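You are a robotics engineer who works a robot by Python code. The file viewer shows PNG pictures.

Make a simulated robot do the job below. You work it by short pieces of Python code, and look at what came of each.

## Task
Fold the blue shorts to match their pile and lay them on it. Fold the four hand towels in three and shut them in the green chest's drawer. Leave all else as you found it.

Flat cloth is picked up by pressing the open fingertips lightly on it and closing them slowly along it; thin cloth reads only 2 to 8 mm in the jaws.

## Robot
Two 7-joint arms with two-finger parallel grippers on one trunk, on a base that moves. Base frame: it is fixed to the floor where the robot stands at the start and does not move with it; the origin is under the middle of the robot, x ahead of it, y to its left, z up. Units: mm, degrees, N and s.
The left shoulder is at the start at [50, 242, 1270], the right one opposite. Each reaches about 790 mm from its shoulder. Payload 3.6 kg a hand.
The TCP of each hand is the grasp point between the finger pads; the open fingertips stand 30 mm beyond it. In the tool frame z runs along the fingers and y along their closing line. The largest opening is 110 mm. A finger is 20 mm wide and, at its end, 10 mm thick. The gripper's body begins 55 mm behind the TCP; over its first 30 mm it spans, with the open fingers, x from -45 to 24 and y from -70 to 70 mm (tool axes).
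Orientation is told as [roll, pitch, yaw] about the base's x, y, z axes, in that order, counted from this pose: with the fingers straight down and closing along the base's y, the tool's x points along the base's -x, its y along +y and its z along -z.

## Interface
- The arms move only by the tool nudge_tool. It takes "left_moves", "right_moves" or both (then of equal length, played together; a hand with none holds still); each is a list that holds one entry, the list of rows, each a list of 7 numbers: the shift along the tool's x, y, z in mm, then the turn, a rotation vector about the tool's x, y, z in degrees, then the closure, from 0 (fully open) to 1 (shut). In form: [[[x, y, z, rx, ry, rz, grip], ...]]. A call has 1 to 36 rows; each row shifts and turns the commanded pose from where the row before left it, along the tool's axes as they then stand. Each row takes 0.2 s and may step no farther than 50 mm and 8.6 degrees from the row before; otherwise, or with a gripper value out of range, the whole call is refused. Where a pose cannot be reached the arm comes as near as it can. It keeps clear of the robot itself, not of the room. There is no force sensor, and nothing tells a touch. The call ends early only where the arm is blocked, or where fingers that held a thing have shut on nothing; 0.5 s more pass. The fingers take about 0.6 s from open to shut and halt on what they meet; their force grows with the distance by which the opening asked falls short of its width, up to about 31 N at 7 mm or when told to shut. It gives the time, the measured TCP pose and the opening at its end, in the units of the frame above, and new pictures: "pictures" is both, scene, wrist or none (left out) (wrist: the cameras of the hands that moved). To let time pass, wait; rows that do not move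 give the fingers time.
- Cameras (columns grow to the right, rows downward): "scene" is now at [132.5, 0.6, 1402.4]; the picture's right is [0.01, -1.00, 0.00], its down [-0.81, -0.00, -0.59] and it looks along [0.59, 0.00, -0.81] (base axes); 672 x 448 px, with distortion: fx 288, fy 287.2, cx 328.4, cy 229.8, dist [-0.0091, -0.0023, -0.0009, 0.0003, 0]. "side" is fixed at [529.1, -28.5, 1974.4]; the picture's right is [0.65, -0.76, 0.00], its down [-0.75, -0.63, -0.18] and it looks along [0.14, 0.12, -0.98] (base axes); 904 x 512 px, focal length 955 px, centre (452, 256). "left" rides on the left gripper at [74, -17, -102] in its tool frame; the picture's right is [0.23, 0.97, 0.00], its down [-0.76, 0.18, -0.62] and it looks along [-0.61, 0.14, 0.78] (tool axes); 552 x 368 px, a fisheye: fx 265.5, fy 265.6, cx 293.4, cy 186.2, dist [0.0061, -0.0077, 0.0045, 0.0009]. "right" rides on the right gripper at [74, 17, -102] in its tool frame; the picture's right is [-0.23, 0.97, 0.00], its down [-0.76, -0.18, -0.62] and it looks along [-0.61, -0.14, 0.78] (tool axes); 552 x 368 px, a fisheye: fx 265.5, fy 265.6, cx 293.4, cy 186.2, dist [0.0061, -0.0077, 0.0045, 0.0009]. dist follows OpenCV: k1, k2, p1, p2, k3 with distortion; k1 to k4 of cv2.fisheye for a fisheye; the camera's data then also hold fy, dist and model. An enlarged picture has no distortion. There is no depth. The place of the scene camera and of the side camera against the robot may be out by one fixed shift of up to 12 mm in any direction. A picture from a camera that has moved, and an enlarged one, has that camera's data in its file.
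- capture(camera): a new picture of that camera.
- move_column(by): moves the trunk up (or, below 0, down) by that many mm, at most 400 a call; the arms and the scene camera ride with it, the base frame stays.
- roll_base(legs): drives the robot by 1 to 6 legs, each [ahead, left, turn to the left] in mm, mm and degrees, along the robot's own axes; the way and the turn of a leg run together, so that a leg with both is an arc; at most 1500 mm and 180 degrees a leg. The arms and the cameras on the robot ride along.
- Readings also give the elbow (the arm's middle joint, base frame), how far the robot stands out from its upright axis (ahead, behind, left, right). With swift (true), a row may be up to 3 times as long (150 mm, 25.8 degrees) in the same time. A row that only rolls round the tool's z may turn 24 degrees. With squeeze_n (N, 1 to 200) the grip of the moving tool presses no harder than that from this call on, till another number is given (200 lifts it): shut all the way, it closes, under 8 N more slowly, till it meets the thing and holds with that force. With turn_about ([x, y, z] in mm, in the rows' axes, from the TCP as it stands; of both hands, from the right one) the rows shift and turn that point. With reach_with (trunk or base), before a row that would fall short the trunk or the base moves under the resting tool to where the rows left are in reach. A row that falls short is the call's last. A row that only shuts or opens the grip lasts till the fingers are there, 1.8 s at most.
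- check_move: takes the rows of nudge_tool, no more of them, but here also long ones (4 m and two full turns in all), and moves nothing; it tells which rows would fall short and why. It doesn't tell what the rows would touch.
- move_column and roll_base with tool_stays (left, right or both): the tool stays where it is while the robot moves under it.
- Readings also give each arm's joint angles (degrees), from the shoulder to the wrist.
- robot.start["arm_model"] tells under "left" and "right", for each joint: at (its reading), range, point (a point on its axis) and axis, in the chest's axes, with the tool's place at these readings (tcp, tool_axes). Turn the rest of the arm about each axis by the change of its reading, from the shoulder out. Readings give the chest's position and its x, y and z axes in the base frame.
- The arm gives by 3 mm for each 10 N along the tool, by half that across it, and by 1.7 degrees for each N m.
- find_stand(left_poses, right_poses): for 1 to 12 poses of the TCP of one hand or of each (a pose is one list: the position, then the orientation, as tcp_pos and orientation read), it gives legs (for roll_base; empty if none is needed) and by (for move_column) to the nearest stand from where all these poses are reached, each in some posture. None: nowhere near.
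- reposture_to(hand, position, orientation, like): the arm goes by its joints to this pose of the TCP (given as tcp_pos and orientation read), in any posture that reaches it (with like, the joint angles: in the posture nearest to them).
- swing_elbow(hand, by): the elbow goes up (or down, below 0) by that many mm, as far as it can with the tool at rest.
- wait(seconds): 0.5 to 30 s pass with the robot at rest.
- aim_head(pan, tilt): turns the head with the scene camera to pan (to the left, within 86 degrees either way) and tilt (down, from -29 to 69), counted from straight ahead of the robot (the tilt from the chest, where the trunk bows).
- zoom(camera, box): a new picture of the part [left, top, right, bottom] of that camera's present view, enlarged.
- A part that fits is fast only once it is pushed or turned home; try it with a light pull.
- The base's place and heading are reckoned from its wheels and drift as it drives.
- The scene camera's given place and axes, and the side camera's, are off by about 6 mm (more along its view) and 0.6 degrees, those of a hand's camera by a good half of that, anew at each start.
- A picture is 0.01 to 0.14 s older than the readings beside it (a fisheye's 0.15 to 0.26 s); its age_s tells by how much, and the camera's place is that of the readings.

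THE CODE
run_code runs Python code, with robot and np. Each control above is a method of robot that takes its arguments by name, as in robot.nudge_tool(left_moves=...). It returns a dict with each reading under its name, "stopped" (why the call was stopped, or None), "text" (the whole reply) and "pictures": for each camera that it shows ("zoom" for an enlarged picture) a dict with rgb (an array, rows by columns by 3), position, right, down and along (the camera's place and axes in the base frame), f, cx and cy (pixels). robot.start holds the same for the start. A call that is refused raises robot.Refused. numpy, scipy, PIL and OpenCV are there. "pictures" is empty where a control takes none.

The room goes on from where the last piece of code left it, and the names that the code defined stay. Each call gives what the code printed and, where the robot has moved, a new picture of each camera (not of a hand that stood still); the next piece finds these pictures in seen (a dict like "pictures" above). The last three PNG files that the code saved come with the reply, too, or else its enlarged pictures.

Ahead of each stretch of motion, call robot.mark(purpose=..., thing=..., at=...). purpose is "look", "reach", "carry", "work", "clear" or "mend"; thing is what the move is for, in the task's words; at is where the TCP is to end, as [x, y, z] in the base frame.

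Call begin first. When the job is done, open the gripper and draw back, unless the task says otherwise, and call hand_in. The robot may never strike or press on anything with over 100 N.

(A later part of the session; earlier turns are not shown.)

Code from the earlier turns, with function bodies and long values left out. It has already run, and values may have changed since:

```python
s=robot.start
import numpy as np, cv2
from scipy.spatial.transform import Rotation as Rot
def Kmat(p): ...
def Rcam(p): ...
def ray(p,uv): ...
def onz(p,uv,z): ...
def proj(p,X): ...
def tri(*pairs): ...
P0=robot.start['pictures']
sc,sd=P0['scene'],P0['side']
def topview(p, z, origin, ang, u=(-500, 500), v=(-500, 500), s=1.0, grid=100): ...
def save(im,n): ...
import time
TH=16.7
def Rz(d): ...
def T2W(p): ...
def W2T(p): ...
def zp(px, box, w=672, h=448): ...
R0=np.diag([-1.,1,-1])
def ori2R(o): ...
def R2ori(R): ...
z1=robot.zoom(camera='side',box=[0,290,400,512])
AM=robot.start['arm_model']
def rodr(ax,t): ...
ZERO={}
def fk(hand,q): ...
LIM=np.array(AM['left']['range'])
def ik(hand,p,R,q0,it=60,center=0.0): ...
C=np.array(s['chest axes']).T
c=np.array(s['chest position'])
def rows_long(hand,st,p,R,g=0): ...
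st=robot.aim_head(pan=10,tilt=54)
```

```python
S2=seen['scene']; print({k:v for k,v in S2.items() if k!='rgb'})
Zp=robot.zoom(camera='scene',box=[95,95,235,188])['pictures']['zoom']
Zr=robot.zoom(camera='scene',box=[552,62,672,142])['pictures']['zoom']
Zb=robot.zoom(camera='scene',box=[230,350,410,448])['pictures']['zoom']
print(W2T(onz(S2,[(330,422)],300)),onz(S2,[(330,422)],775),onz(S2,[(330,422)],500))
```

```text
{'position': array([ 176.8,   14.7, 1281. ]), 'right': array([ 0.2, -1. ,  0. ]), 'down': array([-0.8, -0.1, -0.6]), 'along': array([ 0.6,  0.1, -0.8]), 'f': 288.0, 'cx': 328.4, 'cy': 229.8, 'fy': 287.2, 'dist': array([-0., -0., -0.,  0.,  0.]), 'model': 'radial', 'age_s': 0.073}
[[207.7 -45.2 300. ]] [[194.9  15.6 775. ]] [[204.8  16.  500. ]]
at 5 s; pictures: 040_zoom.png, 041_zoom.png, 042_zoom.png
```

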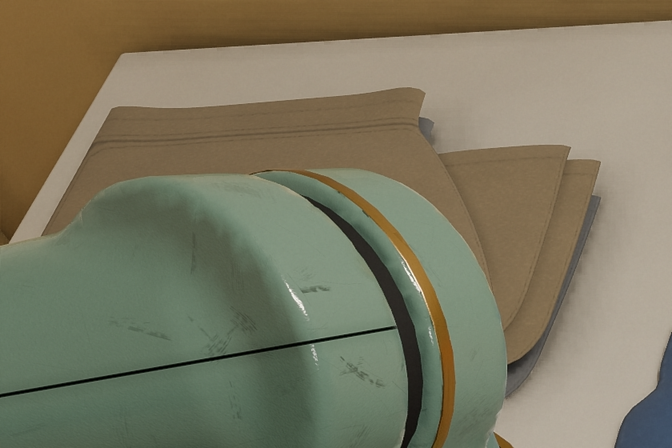

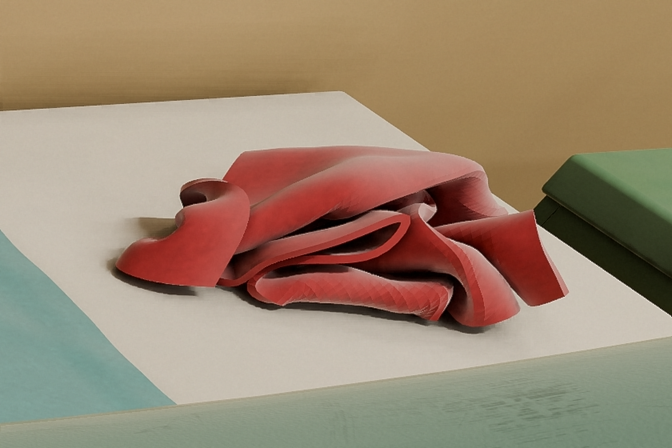

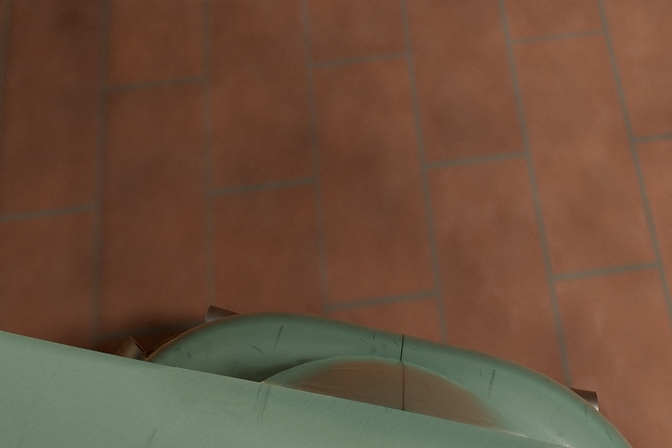

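```python
for zz in (790,800,810):
    print(zz,W2T(onz(Zp,[(112,107),(423,90),(418,122),(570,147),(601,161)],zz)))
print(tri((Zp,(601,161)),(sd,(313,13))))
print(W2T(onz(Zp,[(124,53)],775)))
print('shorts from S2',W2T(onz(S2,[(270,107),(391,101),(339,225),(370,222),(344,167),(433,100),(547,96),(517,241)],777)))
print(tri((S2,(391,101)),(sd,(714,103))),tri((S2,(339,225)),(sd,(407,371))),tri((S2,(433,100)),(sd,(814,148))))
a=topview(S2,778,(0,0),TH,(400,1200),(-1250,650),0.7); save(a,'a.png')
save(topview(sd,778,(0,0),TH,(400,1200),(-700,650),1.0),'b.png')
```

```text
790 [[1013.7  495.8  790. ]
 [1010.3  305.9  790. ]
 [ 974.9  302.7  790. ]
 [ 937.4  206.2  790. ]
 [ 920.7  186.1  790. ]]
800 [[996.6 485.  800. ]
 [993.2 298.9 800. ]
 [958.5 295.8 800. ]
 [921.8 201.3 800. ]
 [905.5 181.5 800. ]]
810 [[979.4 474.1 810. ]
 [976.2 291.9 810. ]
 [942.2 288.9 810. ]
 [906.2 196.3 810. ]
 [890.3 177.  810. ]]
(array([832.8, 457. , 786.6]), [10.0, 10.0])
[[1104.1  523.8  775. ]]
shorts from S2 [[1033.5   47.5  777. ]
 [1023.2 -338.7  777. ]
 [ 547.5 -103.9  777. ]
 [ 547.7 -172.9  777. ]
 [ 731.3 -142.4  777. ]
 [1013.7 -475.1  777. ]
 [ 996.7 -860.   777. ]
 [ 461.6 -471.2  777. ]]
(array([1076.7,  -22.9,  778. ]), [7.4, 7.4]) (array([551.8,  60.8, 780.4]), [3.2, 3.2]) (array([1113.2, -158.6,  774.4]), [6.1, 6.1])
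at 5 s; pictures: a.png, b.png
```

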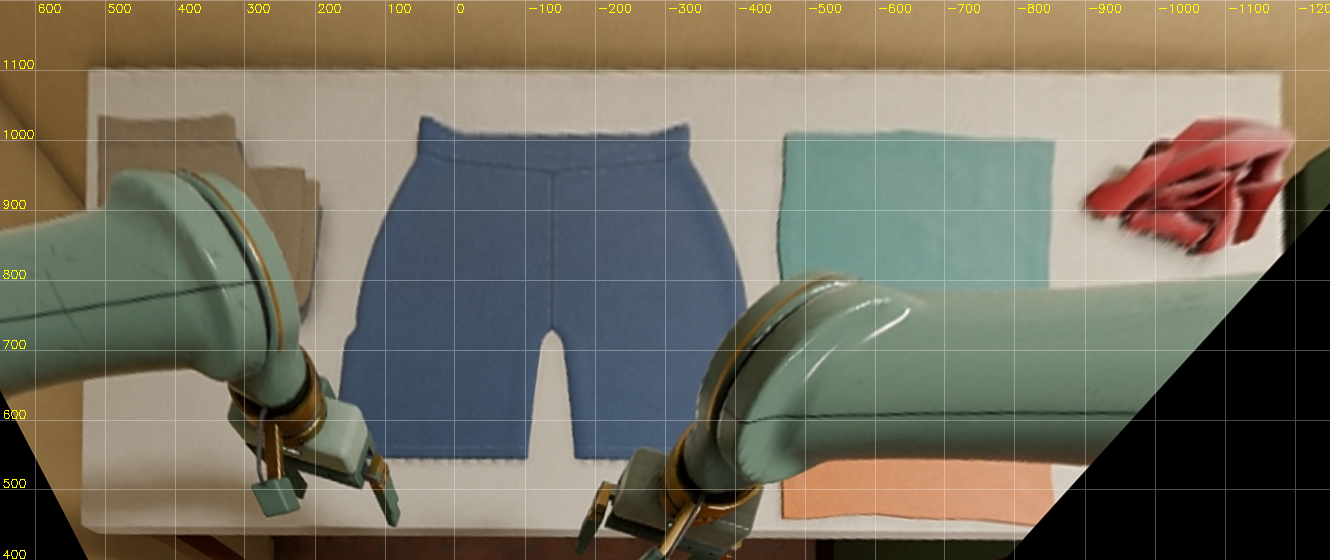

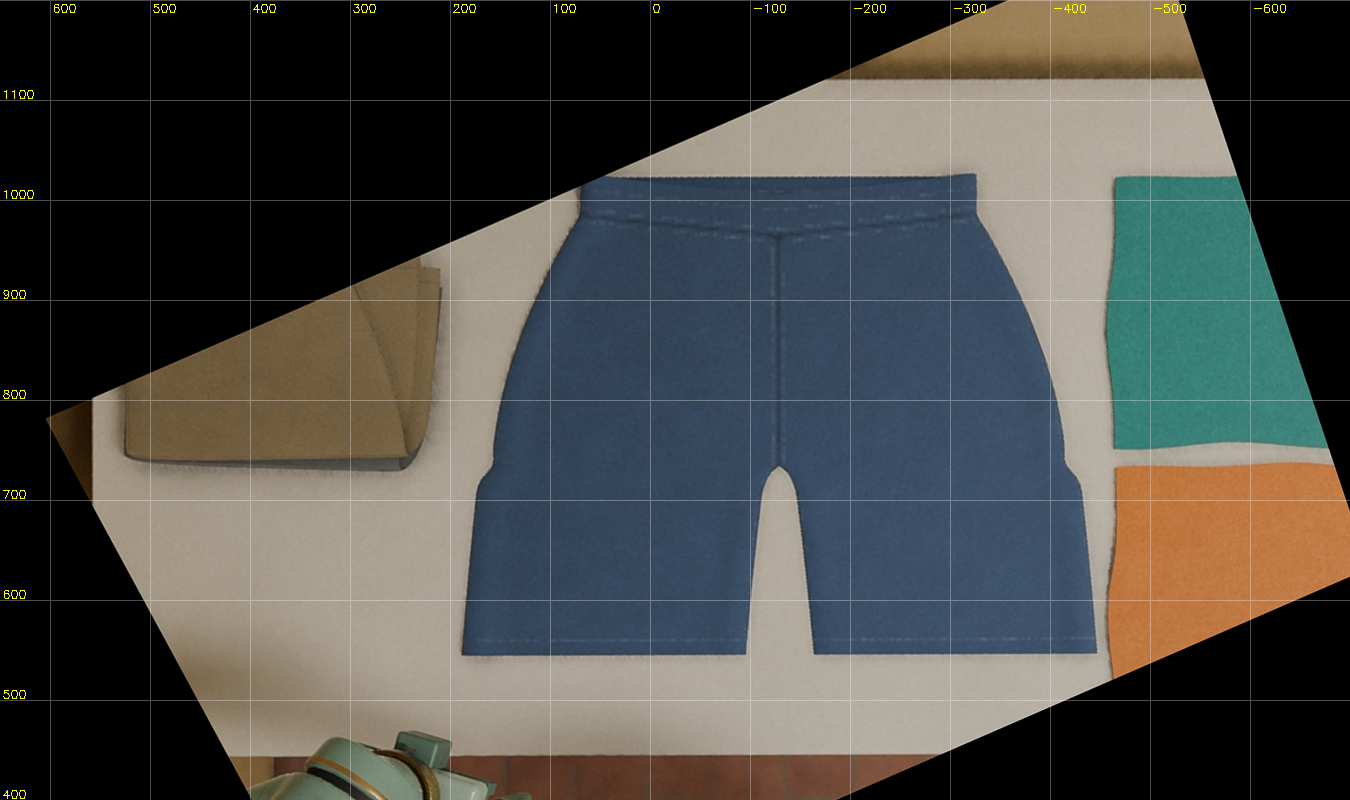

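```python
def chest(a0,b0,psi,h):
    # table-frame chest pose for base (a0,b0,psi) and column offset h
    t=np.radians(4.75-h*5.63/120); x=1+352*np.sin(t)
    Rb=Rz(psi); return np.array([a0,b0,0])+Rb@np.array([x,0,1271+h*0.99]), Rb@rodr([0,1,0],t)
def toolR(yaw,tilt=0,side=0):
    # yaw: heading of the hand; tilt: fingers lean ahead (about closing axis); side: lean to left about heading
    return Rz(yaw)@rodr([1,0,0],np.radians(side))@rodr([0,1,0],np.radians(-tilt))@R0
def segd(p1,q1,p2,q2):
    t=np.linspace(0,1,9)[:,None];A=p1+(q1-p1)*t;B=p2+(q2-p2)*t
    return np.linalg.norm(A[:,None]-B[None],axis=2).min()
def armcaps(hand,q,c,C):
    p,R,pts,_=fk(hand,q);w=lambda v:C@v+c
    return [(w(pts[1]),w(pts[3]),60),(w(pts[3]),w(pts[5]),48),(w(pts[5]),w(p+R@[0,0,-70]),50),(w(p+R@[0,-70,-80]),w(p+R@[0,70,-80]),35),(w(p+R@[74,0,-102]),w(p+R@[74,0,-102]),25),(w(p+R@[0,0,-50]),w(p+R@[0,0,25]),20)]
def clear(cl,cr): return min(segd(a[0],a[1],b[0],b[1])-a[2]-b[2] for a in cl for b in cr)
Q0={'left':st['left_joint angles'],'right':st['right_joint angles']}
def solve(hand,p,R,c,C,q0=None):
    q,e,er,pts=ik(hand,C.T@(np.array(p,float)-c),C.T@R,Q0[hand] if q0 is None else q0,it=40)
    return q,e+3*er
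import itertools
t0=time.time()
def evalstand(stand,PL,PR,oL,oR):
    c,C=chest(*stand)
    ql,el=solve('left',PL,toolR(*oL),c,C);qr,er=solve('right',PR,toolR(*oR),c,C)
    cl,cr=armcaps('left',ql,c,C),armcaps('right',qr,c,C)
    return el,er,clear(cl,cr),ql,qr,cl[0][1],cr[0][1]
for name,PL,PR,bs in (('start',(575,170,805),(995,52,805),(0,-100,-200,-300)),('end',(575,-430,815),(995,-312,815),(-400,-500,-600,-700))):
  for psi in (20,35,50):
    for b0 in bs:
        e=evalstand((230,b0,psi,-240),PL,PR,(0,0),(0,20))
        print(name,psi,b0,np.round(e[:3]),e[3][3].round(),e[4][3].round(),e[5].round(),e[6].round())
print(time.time()-t0)
```

```text
start 20 0 [  0.   0. 212.] 124.0 53.0 [501. 445. 946.] [ 734. -157. 1026.]
start 20 -100 [  0. 188. 111.] 127.0 3.0 [429. 416. 947.] [ 634.  -57. 1004.]
start 20 -200 [  0. 650. 139.] 124.0 3.0 [356. 356. 957.] [ 631. -161. 1089.]
start 20 -300 [  0. 377. 192.] 113.0 3.0 [305. 271. 968.] [ 627. -272.  928.]
start 35 0 [  0.   0. 192.] 108.0 78.0 [443. 421. 938.] [ 773. -184. 1043.]
start 35 -100 [  0.   0. 250.] 111.0 61.0 [390. 386. 938.] [ 774. -186. 1037.]
start 35 -200 [  0.   2. 189.] 107.0 8.0 [337. 325. 939.] [ 700. -126. 1003.]
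start 35 -300 [  0. 402.  99.] 97.0 3.0 [300. 244. 942.] [ 610. -154. 1023.]
start 50 0 [  0.   0. 140.] 91.0 92.0 [385. 379. 929.] [ 779. -188. 1039.]
start 50 -100 [  0.   0. 215.] 93.0 82.0 [347. 336. 930.] [ 801. -200. 1047.]
start 50 -200 [  0.   0. 259.] 88.0 62.0 [312. 272. 930.] [ 796. -198. 1041.]
start 50 -300 [  0.   8. 197.] 76.0 3.0 [293. 189. 934.] [ 702. -137. 1000.]
end 20 -400 [ 0.  0. 11.] 99.0 44.0 [ 561. -145.  954.] [ 728. -517. 1026.]
end 20 -500 [ 0. 78. 26.] 114.0 27.0 [ 549. -146.  955.] [ 686. -520. 1003.]
end 20 -600 [  0. 426.  97.] 124.0 114.0 [ 503. -154.  954.] [ 712. -855.  929.]
end 20 -700 [  0. 208. 121.] 127.0 35.0 [ 432. -183.  955.] [ 669. -698.  987.]
end 35 -400 [112.   0.  77.] 85.0 74.0 [491. -98. 961.] [ 777. -552. 1047.]
end 35 -500 [ 0.  0. 56.] 99.0 52.0 [ 481. -163.  946.] [ 766. -547. 1036.]
end 35 -600 [  0. 364. -67.] 108.0 3.0 [ 445. -178.  946.] [ 610. -454. 1013.]
end 35 -700 [  0. 229.   7.] 111.0 3.0 [ 392. -213.  946.] [ 612. -556. 1002.]
end 50 -400 [263.   0. 139.] 80.0 90.0 [397. -49. 927.] [ 789. -559. 1046.]
end 50 -500 [101.   0. 100.] 85.0 76.0 [ 404. -141.  959.] [ 803. -566. 1051.]
end 50 -600 [ 0.  0. 84.] 91.0 52.0 [ 388. -220.  938.] [ 784. -558. 1040.]
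end 50 -700 [  0. 351.  55.] 93.0 8.0 [ 349. -262.  937.] [ 702. -535. 1013.]
0.23299789428710938
at 5 s; pictures: none, as the robot has not moved
```

```python
robot.mark(purpose='reach',thing='blue shorts',at=[372,261,888])
st=robot.move_column(by=-110,tool_stays='both'); print(st['text'])
S3=robot.capture(camera='scene')['pictures']['scene']
```

```text
clock: 7.6
left_tcp_pos: [373.0, 261.6, 887.3]
left_orientation: [0.2, -0.4, 0.2]
left_grip_width: 110.0
left_joint angles: [97.5, 69.3, -68.3, 143.1, 140.7, -124.7, 117.6]
left_elbow: [264.1, 523.8, 1024.0]
right_tcp_pos: [402.4, -94.2, 901.9]
right_orientation: [-0.1, -0.1, -0.2]
right_grip_width: 110.0
right_joint angles: [132.3, 30.9, -103.3, 128.3, 134.0, -92.3, 120.8]
right_elbow: [387.8, -378.0, 1148.0]
trunk travel left (down, up): [-155.0, 608.0]
robot x, y, heading: [-0.1, -1.2, -0.1]
stands out: [470.0, 280.0, 590.0, 440.0]
chest position: [110.4, 0.1, 1042.7]
chest axes: [[0.9522, 0.0, -0.3054], [0.0, 1.0, -0.0001], [0.3054, 0.0001, 0.9522]]
head pan, tilt: [10.0, 54.0]
at 8 s; pictures: scene, side
```

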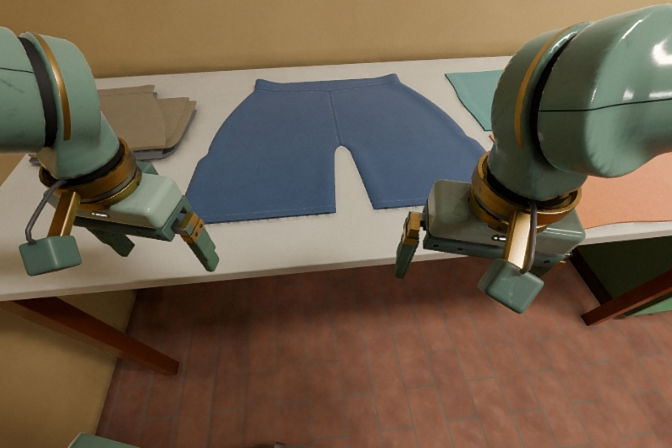

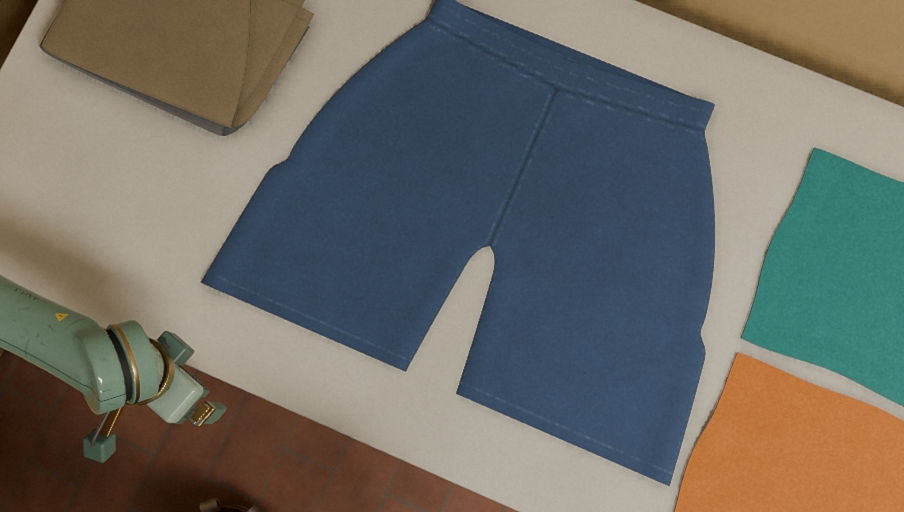

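```python
def pose(st,h): return np.array(st[h+'_tcp_pos'],float),ori2R(st[h+'_orientation'])
def tipbox(st,h):
    p,R=pose(st,h);w=st[h+'_grip_width']/2;out=[]
    for sg in (-1,1):
        out.append(np.array([p+R@[x,sg*y,30] for x,y in ((-10,w),(10,w),(10,w+10),(-10,w+10))]))
    return out
def overlay(pic,st,hands=('left','right'),pts=None):
    im=np.ascontiguousarray(pic['rgb']).copy()
    for h in hands:
        for b in tipbox(st,h):
            q=proj(pic,b)
            if np.abs(q).max()<5000: cv2.polylines(im,[np.round(q*16).astype(np.int32)],True,(255,255,0),1,cv2.LINE_AA,4)
    if pts is not None:
        for q in proj(pic,pts):
            if np.abs(q).max()<5000: cv2.drawMarker(im,tuple(np.round(q).astype(int)),(255,0,255),cv2.MARKER_CROSS,11,1)
    return im
def zoom(cam,box): return robot.zoom(camera=cam,box=[float(b) for b in box])['pictures']['zoom']
Za=zoom('scene',[85,190,235,290]);Zb=zoom('scene',[380,200,560,320]);Zc=zoom('side',[130,370,280,455])
save(overlay(Za,st),'a.png');save(overlay(Zb,st),'b.png');save(overlay(Zc,st),'c.png')
CAL0=dict(st=st,Za=Za,Zb=Zb,Zc=Zc)
```

```text
at 8 s; pictures: a.png, b.png, c.png
```

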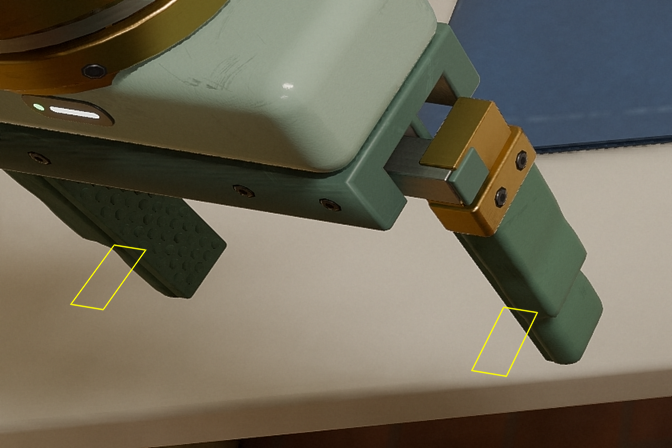

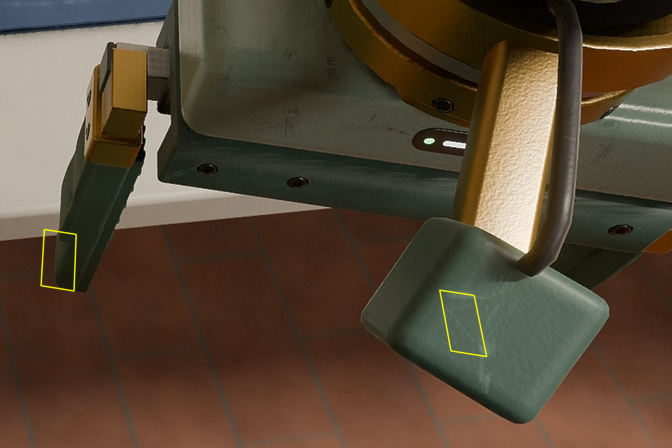

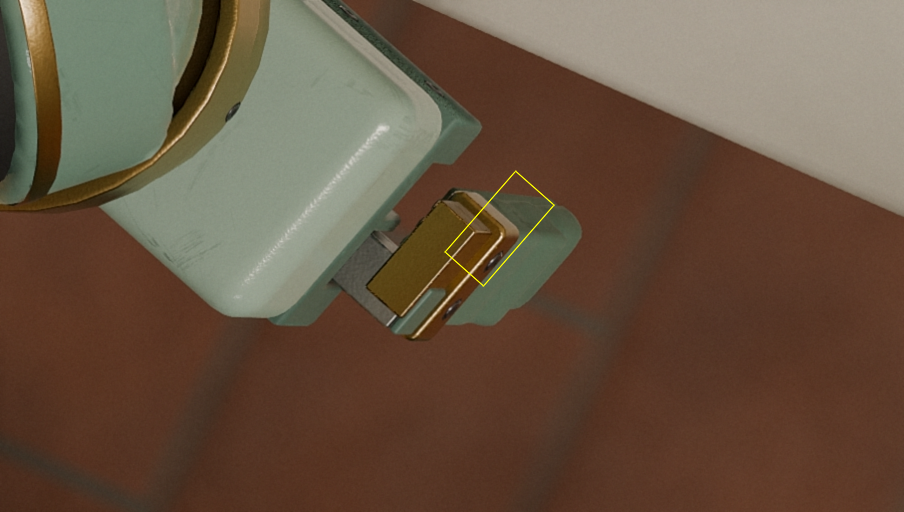

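```python
Zd=zoom('scene',[300,140,420,220]);Ze=zoom('scene',[380,50,500,130]);Zf=zoom('scene',[160,170,280,250])
Zg=zoom('side',[380,320,540,410]);Zh=zoom('side',[690,80,850,170]);Zi=zoom('side',[150,240,310,330])
CAL0.update(Zd=Zd,Ze=Ze,Zf=Zf,Zg=Zg,Zh=Zh,Zi=Zi)
save(np.vstack([np.hstack([Zd['rgb'],Ze['rgb']]),np.hstack([Zf['rgb'],Zf['rgb']*0])]),'a.png')
save(np.vstack([Zg['rgb'],Zh['rgb']]),'b.png');save(Zi['rgb'],'c.png')
WL=robot.capture(camera='left')['pictures']['left'];WR=robot.capture(camera='right')['pictures']['right']
CAL0.update(WL=WL,WR=WR)
```

```text
at 8 s; pictures: a.png, b.png, c.png
```

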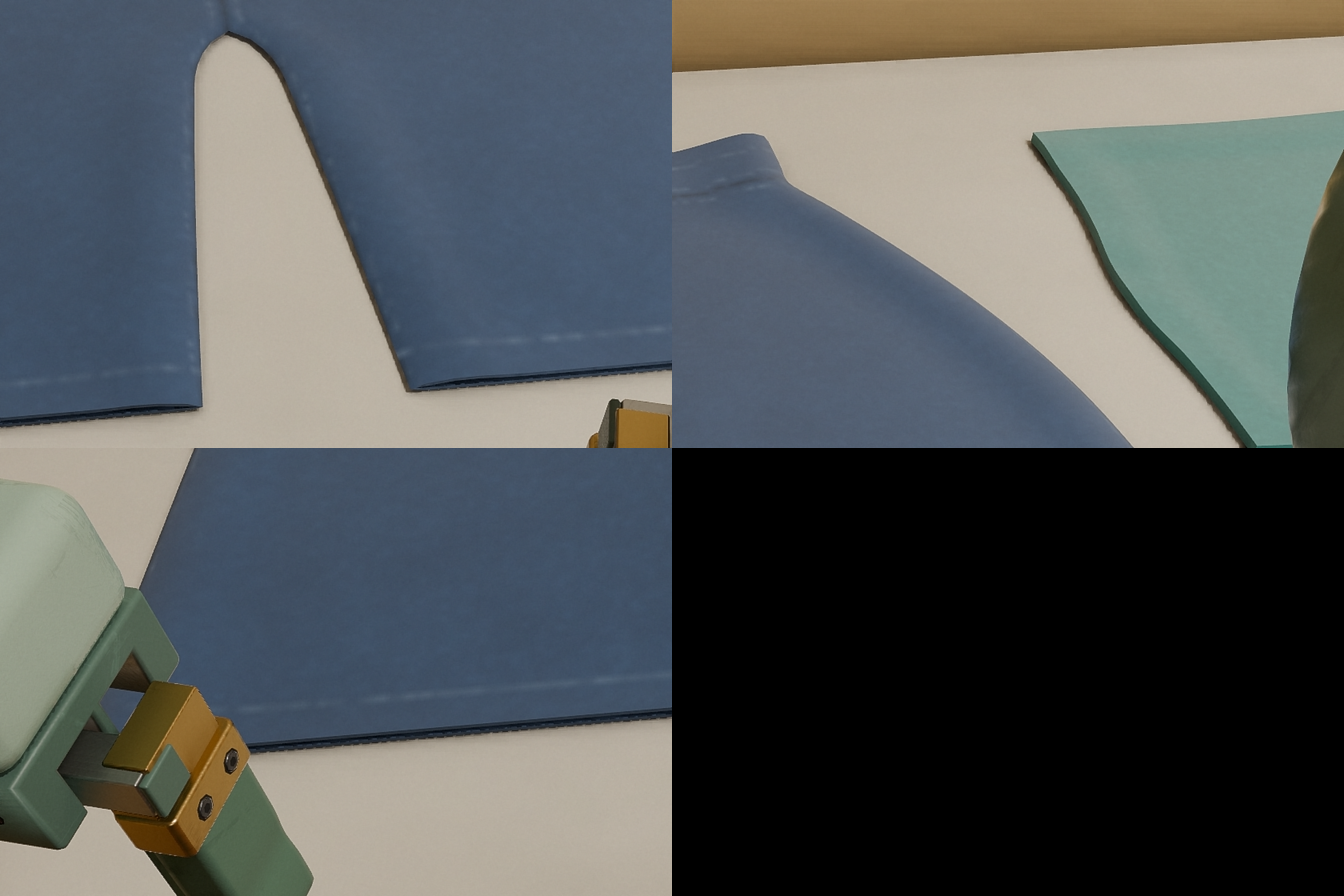

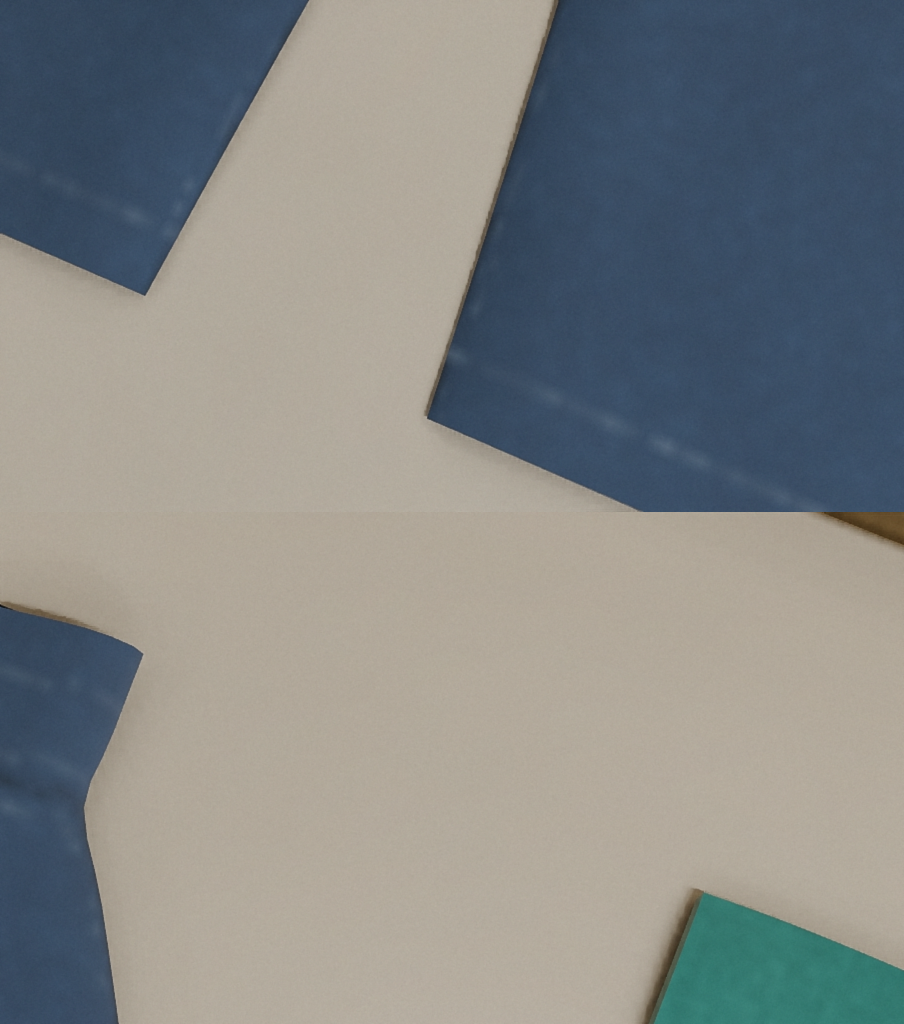

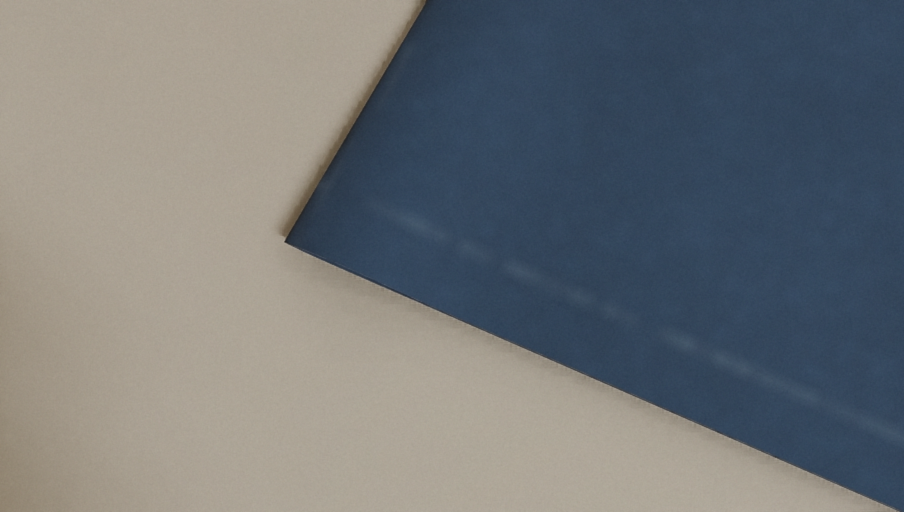

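```python
from scipy.optimize import least_squares
print(np.round(Rcam(Zd)-Rcam(S3),4)*100,Zd['cx'],Zd['cy'],Zd['f'])
CORR={c:np.zeros(6) for c in ('scene','side','left','right')}
def fix(p,cam,corr=None,parent=None):
    v=(CORR if corr is None else corr)[cam]; Rp=Rcam(parent if parent is not None else p.get('parent',p))
    dR=Rp@cv2.Rodrigues(np.radians(v[3:6]))[0]@Rp.T
    R=dR@Rcam(p); q=dict(p); q['position']=np.array(p['position'],float)+Rp@v[:3]
    q['right'],q['down'],q['along']=R.T; return q
for Z_ in (Za,Zb,Zd,Ze,Zf): Z_['parent']={k:S3[k] for k in ('right','down','along')}
for Z_ in (Zc,Zg,Zh,Zi): Z_['parent']={k:sd[k] for k in ('right','down','along')}
Zp['parent']={k:S2[k] for k in ('right','down','along')}
pl,Rl=pose(st,'left');pr,Rr=pose(st,'right')
OBS=[ # name, picture, cam, pixel, sigma px
('H2',Zd,'scene',(202,407),2),('H2',Zg,'side',(146,295),2),('H2',S2,'scene',(339,225),1),('H2',sc,'scene',(307,240),1),
('H3',Zd,'scene',(410,390),2),('H3',Zg,'side',(428,418),2),('H3',S2,'scene',(370,222),1),('H3',sc,'scene',(333,234),1),('H3',P0['right'],'right',(377,161),1),
('CR',Zd,'scene',(228,33),2),('CR',sd,'side',(488,246),1.5),
('TL',Ze,'scene',(362,133),2),('TL',Zh,'side',(704,381),2),('TL',S2,'scene',(433,100),1),('TL',sc,'scene',(375,119),1),
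('H1',Zi,'side',(285,242),2),('H1',sc,'scene',(198,265),1),('H1',P0['left'],'left',(336,148),1),('H1',WL,'left',(349,203),1),('H1',P0['right'],'right',(543,87),1.5),
('H4',sd,'side',(669,485),1),('H4',P0['right'],'right',(237,221),1.5),('H4',P0['left'],'left',(40,175),1.5),
('C1',sc,'scene',(23,347),1.5),('C1',S2,'scene',(9,296),1.5),('C1',P0['left'],'left',(539,96),1.5),
('C3',sc,'scene',(521,82),1.5),('C3',S2,'scene',(613,78),1.5)]
HOFF={'H2':3,'H3':3,'CR':3,'TL':4,'H1':3,'H4':3,'C1':0,'C3':0}
TIPS=[('left',pl+Rl@[-9,55,30],Za,'scene',(227,243),6),('left',pl+Rl@[9,55,30],Za,'scene',(187,297),6),
('left',pl+Rl@[-9,-63,30],Za,'scene',(603,311),6),('left',pl+Rl@[9,-63,30],Za,'scene',(576,364),6),
('right',pr+Rr@[9,55,30],Zb,'scene',(87,292),5),('right',pr+Rr@[9,63,30],Zb,'scene',(55,287),5),
('left',pl+Rl@[-9,-63,30],Zc,'side',(582,226),6),('left',pl+Rl@[9,-63,30],Zc,'side',(522,308),8)]
names=list(HOFF); cams=['scene','side','left','right']
def unpack(x): return {c:x[6*i:6*i+6] for i,c in enumerate(cams)},x[24],{'left':x[25:28],'right':x[28:31]},x[31:].reshape(-1,2)
def res(x):
    co,zt,he,XY=unpack(x);r=[]
    for n,p,c,uv,sg in OBS:
        r+=list((proj(fix(p,c,co),[*XY[names.index(n)],zt+HOFF[n]])[0]-uv)/sg)
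    for h,X,p,c,uv,sg in TIPS: r+=list((proj(fix(p,c,co),X+he[h])[0]-uv)/sg)
    for c in cams: r+=list(co[c]/([8,8,12,.5,.5,.5] if c in('scene','side') else [3,3,4,.35,.35,.35]))
    r+=list(he['left']/2)+list(he['right']/2)
    return np.array(r)
x0=np.r_[np.zeros(24),775,np.zeros(6),np.array([[onz(p,[uv],775)[0,:2] for n2,p,c,uv,sg in OBS if n2==n][0] for n in names]).ravel()]
sol=least_squares(res,x0,loss='soft_l1');co,zt,he,XY=unpack(sol.x)
np.set_printoptions(precision=2)
print(co,zt,he);print(W2T(np.c_[XY,XY[:,0]*0]));print(res(sol.x).round(1))
print('sd zt',np.sqrt(np.linalg.inv(sol.jac.T@sol.jac)[24,24]))
np.set_printoptions(precision=1)
```

```text
[[0. 0. 0.]
 [0. 0. 0.]
 [0. 0. 0.]] 159.3 502.5 1607.0
{'scene': array([ -8.54,  -2.17, -13.74,   0.02,  -0.28,  -0.47]), 'side': array([-0.32, -2.38, -2.02,  0.1 , -0.05,  0.26]), 'left': array([-1.9 , -0.99, -1.92,  0.12, -0.49, -0.07]), 'right': array([ 0.66, -1.03, -5.57,  0.06,  0.1 , -0.16])} 776.9268654157657 {'left': array([ 2.41, -3.51, -0.29]), 'right': array([-0.53,  2.24, -0.53])}
[[  548.45   -92.9      0.  ]
 [  548.32  -160.83     0.  ]
 [  734.79  -126.       0.  ]
 [ 1024.43  -464.3      0.  ]
 [  548.96   191.9      0.  ]
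 [  549.47  -442.61     0.  ]
 [  447.73   559.41     0.  ]
 [ 1117.41 -1187.9      0.  ]]
[-0.2 -0.1  0.  -0.1  0.2  0.6  1.2  0.2 -0.1 -0.   0.4  0.  -0.8  1.  -0.2  0.5  0.4 -0.3 -0.2 -0.3  0.2  0.9  0.5 -0.1 -0.1 -0.  -0.2  0.6 -0.8 -1.   0.2
 -0.1 -0.5  0.6 -0.2 -0.5  0.   0.2  0.1 -0.3 -0.3 -0.1 -0.5  0.6 -0.5  0.1 -0.1 -0.2  0.1  0.3 -0.1  0.1 -0.9 -0.1  0.6  0.1  0.5  0.5  1.4 -0.  -0.6 -0.5
 -0.3 -0.3 -0.1 -0.2  1.2 -0.  -0.8  0.7 -1.  -0.6 -1.1 -0.3 -1.1  0.  -0.6 -0.9 -0.  -0.3 -0.2  0.2 -0.1  0.5 -0.6 -0.3 -0.5  0.3 -1.4 -0.2  0.2 -0.3 -1.4
  0.2  0.3 -0.4  1.2 -1.8 -0.1 -0.3  1.1 -0.3]
sd zt 3.041159496001443
at 8 s; pictures: none, as the robot has not moved
```

```python
CORR.update(co); ZT=777.
def cap(cam): return fix(robot.capture(camera=cam)['pictures'][cam],cam)
def zoom(cam,box):
    p=robot.zoom(camera=cam,box=[float(b) for b in box])['pictures']['zoom']; return fix(p,cam)
def baseT(st):
    x,y,hd=st['robot x, y, heading']; p=W2T([x,y,0]); return p[0],p[1],hd-TH
def leg_to(st,a,b,psi):
    a0,b0,p0=baseT(st); d=Rz(-p0)@[a-a0,b-b0,0]; t=np.radians(psi-p0)
    if abs(t)>1e-3:
        V=np.array([[np.sin(t),-(1-np.cos(t))],[1-np.cos(t),np.sin(t)]])/t; d=np.linalg.solve(V,d[:2])
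    return [float(d[0]),float(d[1]),float(psi-p0)]
def show(st):
    print('t',st['clock'],'stopped',st['stopped'],'base',np.round(baseT(st),1),'chest z',st['chest position'][2])
    for h in ('left','right'):
        o=st[h+'_orientation']
        print(' ',h,'T',W2T(st[h+'_tcp_pos']),'ori',R2ori(Rz(-TH)@ori2R(o)),'w',st[h+'_grip_width'],'elb',W2T(st[h+'_elbow']).round(),'q',np.round(st[h+'_joint angles']))
def chest(a0,b0,psi,h):
    t=np.radians(np.interp(-h,[0,120,230,385],[4.75,10.38,17.78,30])); x=1+356*np.sin(t)
    Rb=Rz(psi); return np.array([a0,b0,0])+Rb@np.array([x,0,1271+h*0.993]), Rb@rodr([0,1,0],t)
Q0={'left':st['left_joint angles'],'right':st['right_joint angles']}
for name,PL,PR,bs in (('start',(575,170,805),(995,52,805),(-100,-150,-200)),('end',(575,-430,815),(995,-312,815),(-450,-500,-550,-600))):
  for psi in (30,40):
    for b0 in bs:
        e=evalstand((230,b0,psi,-230),PL,PR,(0,0),(0,15))
        print(name,psi,b0,np.round(e[:3]),e[3].round(),e[4].round())
robot.mark(purpose='reach',thing='blue shorts',at=list(T2W([575,170,860])))
leg=leg_to(st,230,-150,38);print(leg)
st=robot.roll_base(legs=[leg]);show(st)
```

```text
start 30 -100 [  0.   0. 248.] [  86.   24.  -76.  119.  122. -130.  107.] [ 108.   21. -103.   49.  111.  -86.   85.]
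start 30 -150 [  0.   0. 229.] [  85.   31.  -73.  118.  122. -130.   99.] [ 106.    7. -101.   26.  113.  -87.   77.]
start 30 -200 [  0. 258. 126.] [  84.   37.  -69.  116.  121. -129.   89.] [105. -20. -83.   3.  99. -80.  44.]
start 40 -100 [  0.   0. 242.] [  86.   10.  -76.  107.  121. -133.  101.] [ 112.   43. -108.   68.  109.  -85.   92.]
start 40 -150 [  0.   0. 265.] [  85.   16.  -73.  106.  121. -134.   94.] [ 110.   33. -107.   57.  111.  -86.   91.]
start 40 -200 [  0.   0. 264.] [  84.   21.  -70.  104.  120. -134.   86.] [ 108.   21. -105.   39.  113.  -87.   86.]
end 30 -450 [ 0.  0. 37.] [  90.  -19.  -86.   98.  120. -128.  130.] [ 110.   25. -104.   54.  111.  -87.   86.]
end 30 -500 [ 0.  0. 47.] [  91.  -10.  -85.  105.  122. -128.  129.] [ 108.   12. -102.   36.  113.  -88.   81.]
end 30 -550 [  0. 285. -59.] [  91.   -1.  -83.  111.  123. -129.  126.] [103. -22. -94.   3. 113. -88.  50.]
end 30 -600 [  0. 130.  68.] [  90.    8.  -81.  115.  123. -129.  121.] [101.  -3. -71.  34.  78. -94.  80.]
end 40 -450 [81.  0. 72.] [  91.  -22.  -88.   89.  118. -124.  119.] [ 114.   45. -108.   71.  109.  -86.   93.]
end 40 -500 [ 0.  0. 50.] [  88.  -21.  -84.   95.  120. -131.  120.] [ 112.   36. -107.   61.  111.  -86.   92.]
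end 40 -550 [ 0.  0. 71.] [  89.  -13.  -83.  100.  121. -131.  118.] [ 110.   25. -105.   46.  114.  -87.   88.]
end 40 -600 [ 0.  4. 35.] [  89.   -5.  -81.  104.  122. -132.  114.] [ 105.    4. -100.    8.  116.  -89.   73.]
[206.9188436648961, -196.1188433681172, 54.8]
t 10.9 stopped None base [ 228.6 -148.4   37. ] chest z 1042.7
  left T [367.6 285.8 887.3] ori [ 0.2 -0.4 37.3] w 110.0 elb [ 123.  430. 1023.] q [  97.   69.  -68.  143.  141. -125.  118.]
  right T [605.6  19.9 901.5] ori [-0.1 -0.1 36.9] w 110.0 elb [ 766. -214. 1148.] q [ 132.   31. -103.  128.  134.  -92.  121.]
at 11 s; pictures: scene, right, left, side
```

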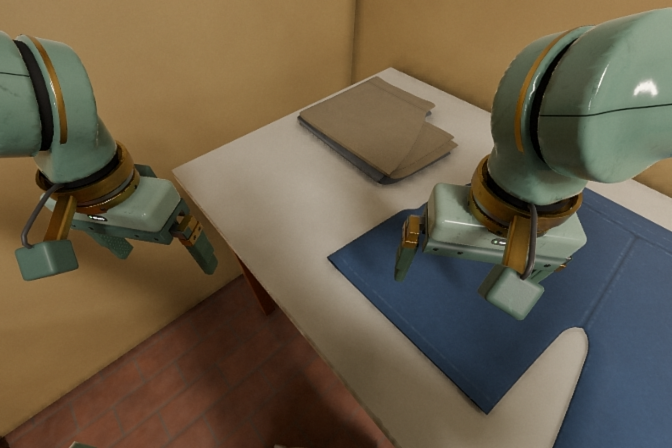

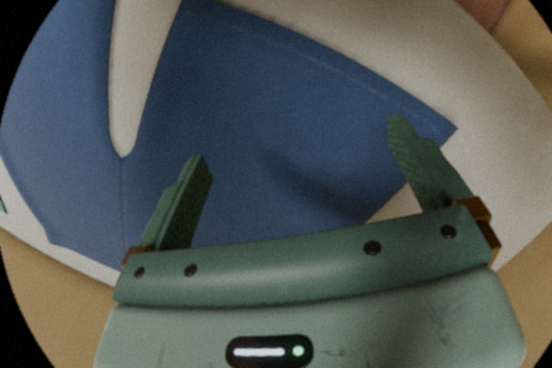

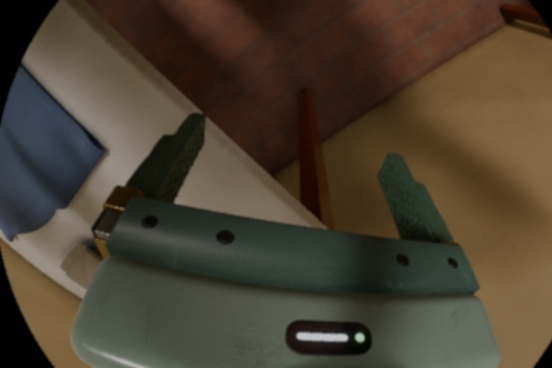

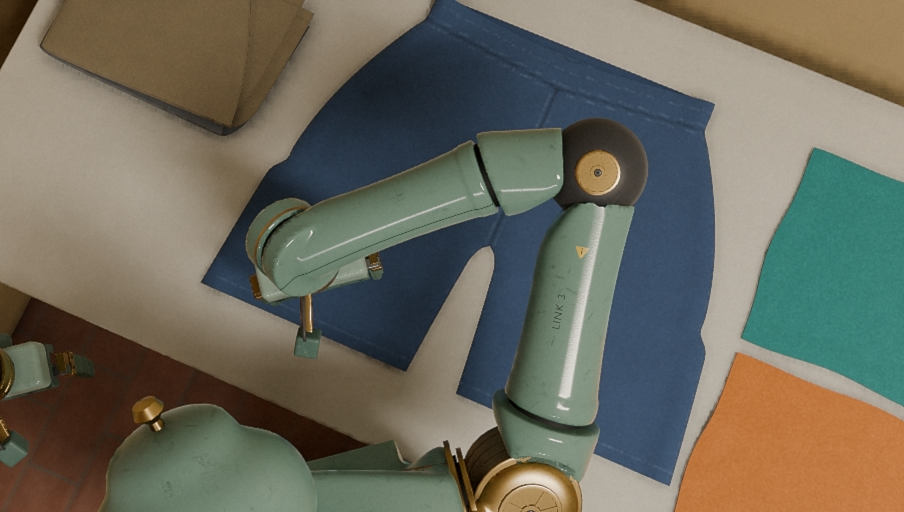

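```python
S=cap('scene')
def TT(p,uv,z=None): return W2T(onz(p,uv,ZT+3 if z is None else z))
print(TT(S,[(328,258),(487,414),(583,327)]))
print(TT(fix(seen['right'],'right'),[(457,127),(123,157)]),TT(fix(seen['left'],'left'),[(105,151)]))
Zp2=zoom('scene',[290,65,470,195])
save(topview(Zp2,ZT+22,(0,0),TH,(680,1080),(130,600),2,50),'a.png');save(Zp2['rgb'],'b.png')
```

```text
[[ 553.   180.1  780. ]
 [ 548.  -103.4  780. ]
 [ 739.7 -140.7  780. ]]
[[ 552.7  185.9  780. ]
 [ 737.2 -136.8  780. ]] [[555.2 182.1 780. ]]
at 11 s; pictures: a.png, b.png
```

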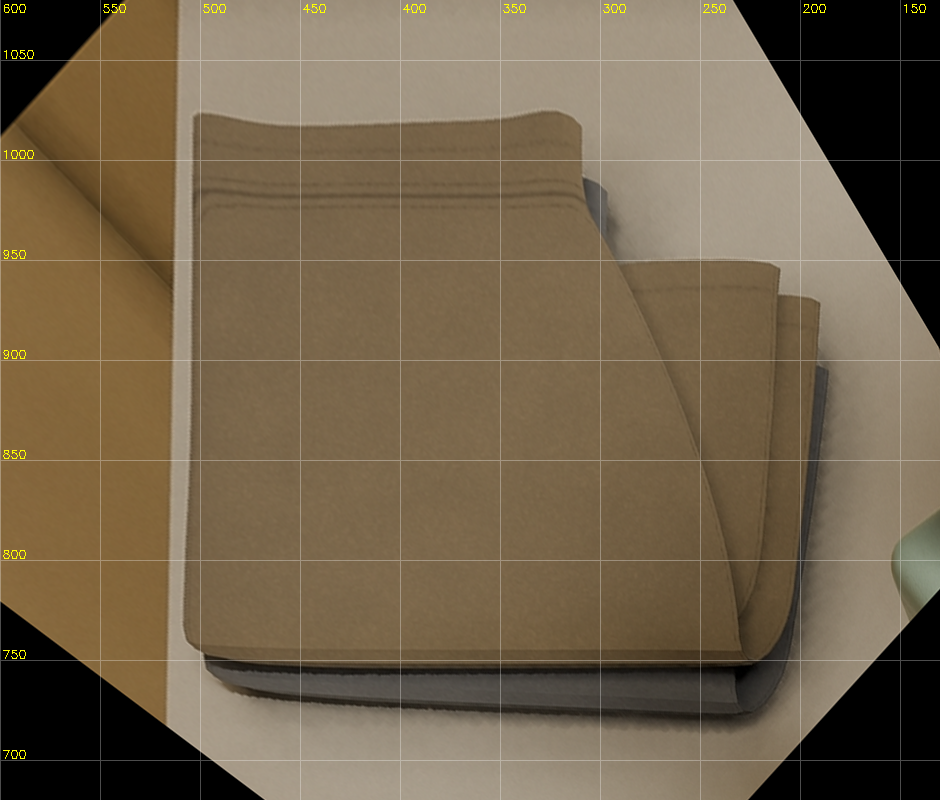

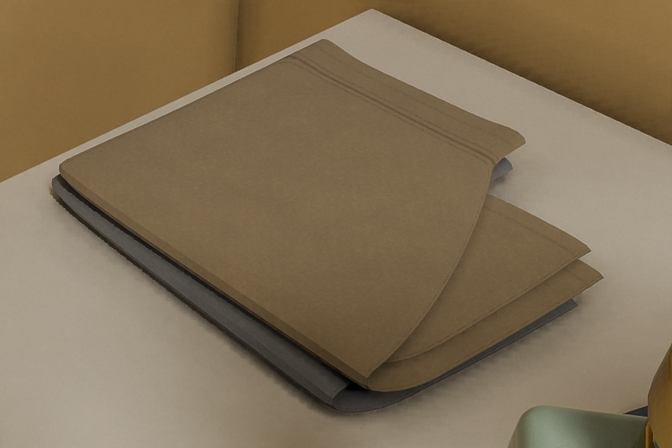

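```python
from scipy.interpolate import PchipInterpolator
from scipy.spatial.transform import Slerp
REG={'th':16.7,'t':np.zeros(3)}
def W2T(p): return (Rz(-REG['th'])@np.array(p,float).T).T+REG['t']
def T2W(p): return (Rz(REG['th'])@(np.array(p,float)-REG['t']).T).T
def toT(p,cam):
    q=fix(p,cam); R=Rz(-16.7) if cam=='side' else Rz(-REG['th']); t=0 if cam=='side' else REG['t']
    q['position']=R@q['position']+t
    for k in ('right','down','along'): q[k]=R@q[k]
    q.pop('parent',None); return q
def cap(cam): return toT(robot.capture(camera=cam)['pictures'][cam],cam)
def zoom(cam,box): return toT(robot.zoom(camera=cam,box=[float(b) for b in box])['pictures']['zoom'],cam)
def zoomat(cam,X,half=60,full=None):
    full=full or cap(cam); u,v=proj(full,X)[0]; H,W=full['rgb'].shape[:2]; hh=half*H/W
    u=np.clip(u,half,W-half);v=np.clip(v,hh,H-hh); return zoom(cam,[u-half,v-hh,u+half,v+hh])
def TT(p,uv,z=None): return onz(p,uv,ZT+3 if z is None else z)
def top(p,u,v,s=1.0,z=None,grid=50): return topview(p,ZT+3 if z is None else z,(0,0),0,u,v,s,grid)
def rereg(seenpts,truepts):
    A=np.array(seenpts,float)[:,:2];B=np.array(truepts,float)[:,:2];a,b=A.mean(0),B.mean(0)
    H=(A-a).T@(B-b);th=np.degrees(np.arctan2(H[0,1]-H[1,0],H[0,0]+H[1,1])) if len(A)>1 else 0
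    applyreg(th,np.r_[b-Rz(th)[:2,:2]@a,0]); print('rereg',round(th,2),b-a)
def applyreg(th,t):
    REG['th']-=th; REG['t']=Rz(th)@REG['t']+t
def baseT(st):
    x,y,hd=st['robot x, y, heading']; p=W2T([x,y,0]); return p[0],p[1],hd-REG['th']
def pose(st,h): return W2T(st[h+'_tcp_pos']),Rz(-REG['th'])@ori2R(st[h+'_orientation'])
def show(st):
    print('t',st['clock'],'stopped',st['stopped'],'base',np.round(baseT(st),1),'chest z',st['chest position'][2])
    for h in ('left','right'):
        p,R=pose(st,h)
        print(' ',h,p,'ori',R2ori(R),'w',st[h+'_grip_width'],'elb',W2T(st[h+'_elbow']).round(),'q',np.round(st[h+'_joint angles']).astype(int))
def mark(purpose,thing,at): robot.mark(purpose=purpose,thing=thing,at=[float(v) for v in T2W(at)])
rereg([(553,182),(548,-103.4),(738.5,-138.5)],[(549,191.9),(548.5,-92.9),(734.8,-126)])
GW={'left':110.,'right':110.}
def tip2tcp(tip,R): return np.array(tip,float)-30*R[:,2]
def plan(L=None,R=None,v=40,vr=7.5,ns=None,smooth=True,start=None):
    # waypoints (fingertip position, R, opening) in the table frame
    W={h:w for h,w in (('left',L),('right',R)) if w}; m=len(next(iter(W.values())))
    K={}
    for h,w in W.items():
        p0,R0_=start[h] if start and h in start else pose(st,h)
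        P=[p0+30*R0_[:,2]];RR=[R0_];G=[GW[h]]
        for x in w:
            P.append(P[-1] if x[0] is None else np.array(x[0],float));RR.append(RR[-1] if len(x)<2 or x[1] is None else x[1]);G.append(G[-1] if len(x)<3 or x[2] is None else x[2])
        K[h]=(np.array(P),Rot.from_matrix(np.array(RR)),np.array(G,float))
    vv=np.broadcast_to(v,m)
    n=[max([1]+[int(np.ceil(max(np.linalg.norm(P[i+1]-P[i])/vv[i],np.degrees((RR[i].inv()*RR[i+1]).magnitude())/vr)-0.05)) for P,RR,G in K.values()]) for i in range(m)]
    if ns: n=[max(a,b or 0) for a,b in zip(n,ns)]
    for rep in range(12):
        t=np.r_[0,np.cumsum(n)];tt=np.arange(t[-1]+1);out={};tr={};bad=set()
        for h,(P,RR,G) in K.items():
            pp=PchipInterpolator(t,P)(tt) if smooth and m>1 else np.array([np.interp(tt,t,P[:,k]) for k in range(3)]).T
            rr=Slerp(t,RR)(tt).as_matrix();gg=np.interp(tt,t,G);pp=pp-30*rr[:,:,2]
            rows=[]
            for i in range(1,len(tt)):
                d=rr[i-1].T@(pp[i]-pp[i-1]);w=Rot.from_matrix(rr[i-1].T@rr[i]).as_rotvec(degrees=True)
                if np.linalg.norm(d)>49.5 or np.linalg.norm(w)>8.5: bad.add(int(np.searchsorted(t,i)-1))
                rows.append([float(x) for x in (*d,*w,np.clip(1-gg[i]/110,0,1))])
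            out[h]=rows;tr[h]=(pp,rr,gg)
        if not bad: break
        for b in bad: n[b]+=1
    return out,tr
def check(out):
    r=robot.check_move(**{h+'_moves':[rows[:36]] for h,rows in out.items()}); return r['text']
CMD={}
def go(L=None,R=None,chk=True,quiet=False,kw={},**k):
    global st
    out,tr=plan(L,R,**k); N=len(next(iter(out.values())))
    if chk:
        c=check(out)
        if 'every row is in reach' not in c: print('NOT MOVED:',c); raise RuntimeError('unreachable')
    for i in range(0,N,36):
        st=robot.nudge_tool(**{h+'_moves':[rows[i:i+36]] for h,rows in out.items()},**kw)
        if st['stopped']: break
    for h in out:
        GW[h]=float(tr[h][2][-1]);CMD[h]=(tr[h][0][-1],tr[h][1][-1])
    if not quiet or st['stopped']:
        print(N,'rows; err',{h:(pose(st,h)[0]-CMD[h][0]) for h in out});show(st)
    if st['stopped']: raise RuntimeError(st['stopped'])
def tip(h): p,R=pose(st,h); return p+30*R[:,2]
show(st)
mark('reach','blue shorts',(572,168,ZT+65))
go(L=[((500,215,ZT+75),toolR(15),60),((572,168,ZT+35),toolR(0),36)],R=[((850,45,ZT+90),toolR(12,10),60),((1002,49,ZT+40),toolR(0,15),36)])
```

```text
rereg 0.47 [-2.4 11. ]
t 10.9 stopped None base [ 227.3 -140.5   37.5] chest z 1042.7
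  left [362.7 294.7 887.3] ori [ 0.2 -0.4 37.8] w 110.0 elb [ 117.  437. 1023.] q [  97   69  -68  143  141 -125  118]
  right [602.8  30.8 901.5] ori [-0.1 -0.1 37.4] w 110.0 elb [ 765. -202. 1148.] q [ 132   31 -103  128  134  -92  121]
11 rows; err {'left': array([-0. , -0.3, -0.7]), 'right': array([-0.2, -0.5,  0.4])}
t 13.7 stopped None base [ 227.1 -140.5   37.5] chest z 1042.8
  left [572.  167.7 841.3] ori [-0.2  0.1 -0. ] w 36.0 elb [373. 365. 958.] q [  91   18  -73  110  129 -134  100]
  right [994.1  48.5 846.4] ori [ -0.2 -15.2  -0. ] w 36.0 elb [ 781. -189. 1063.] q [ 115   31 -107   56  115  -90   90]
at 14 s; pictures: scene, right, left, side
```

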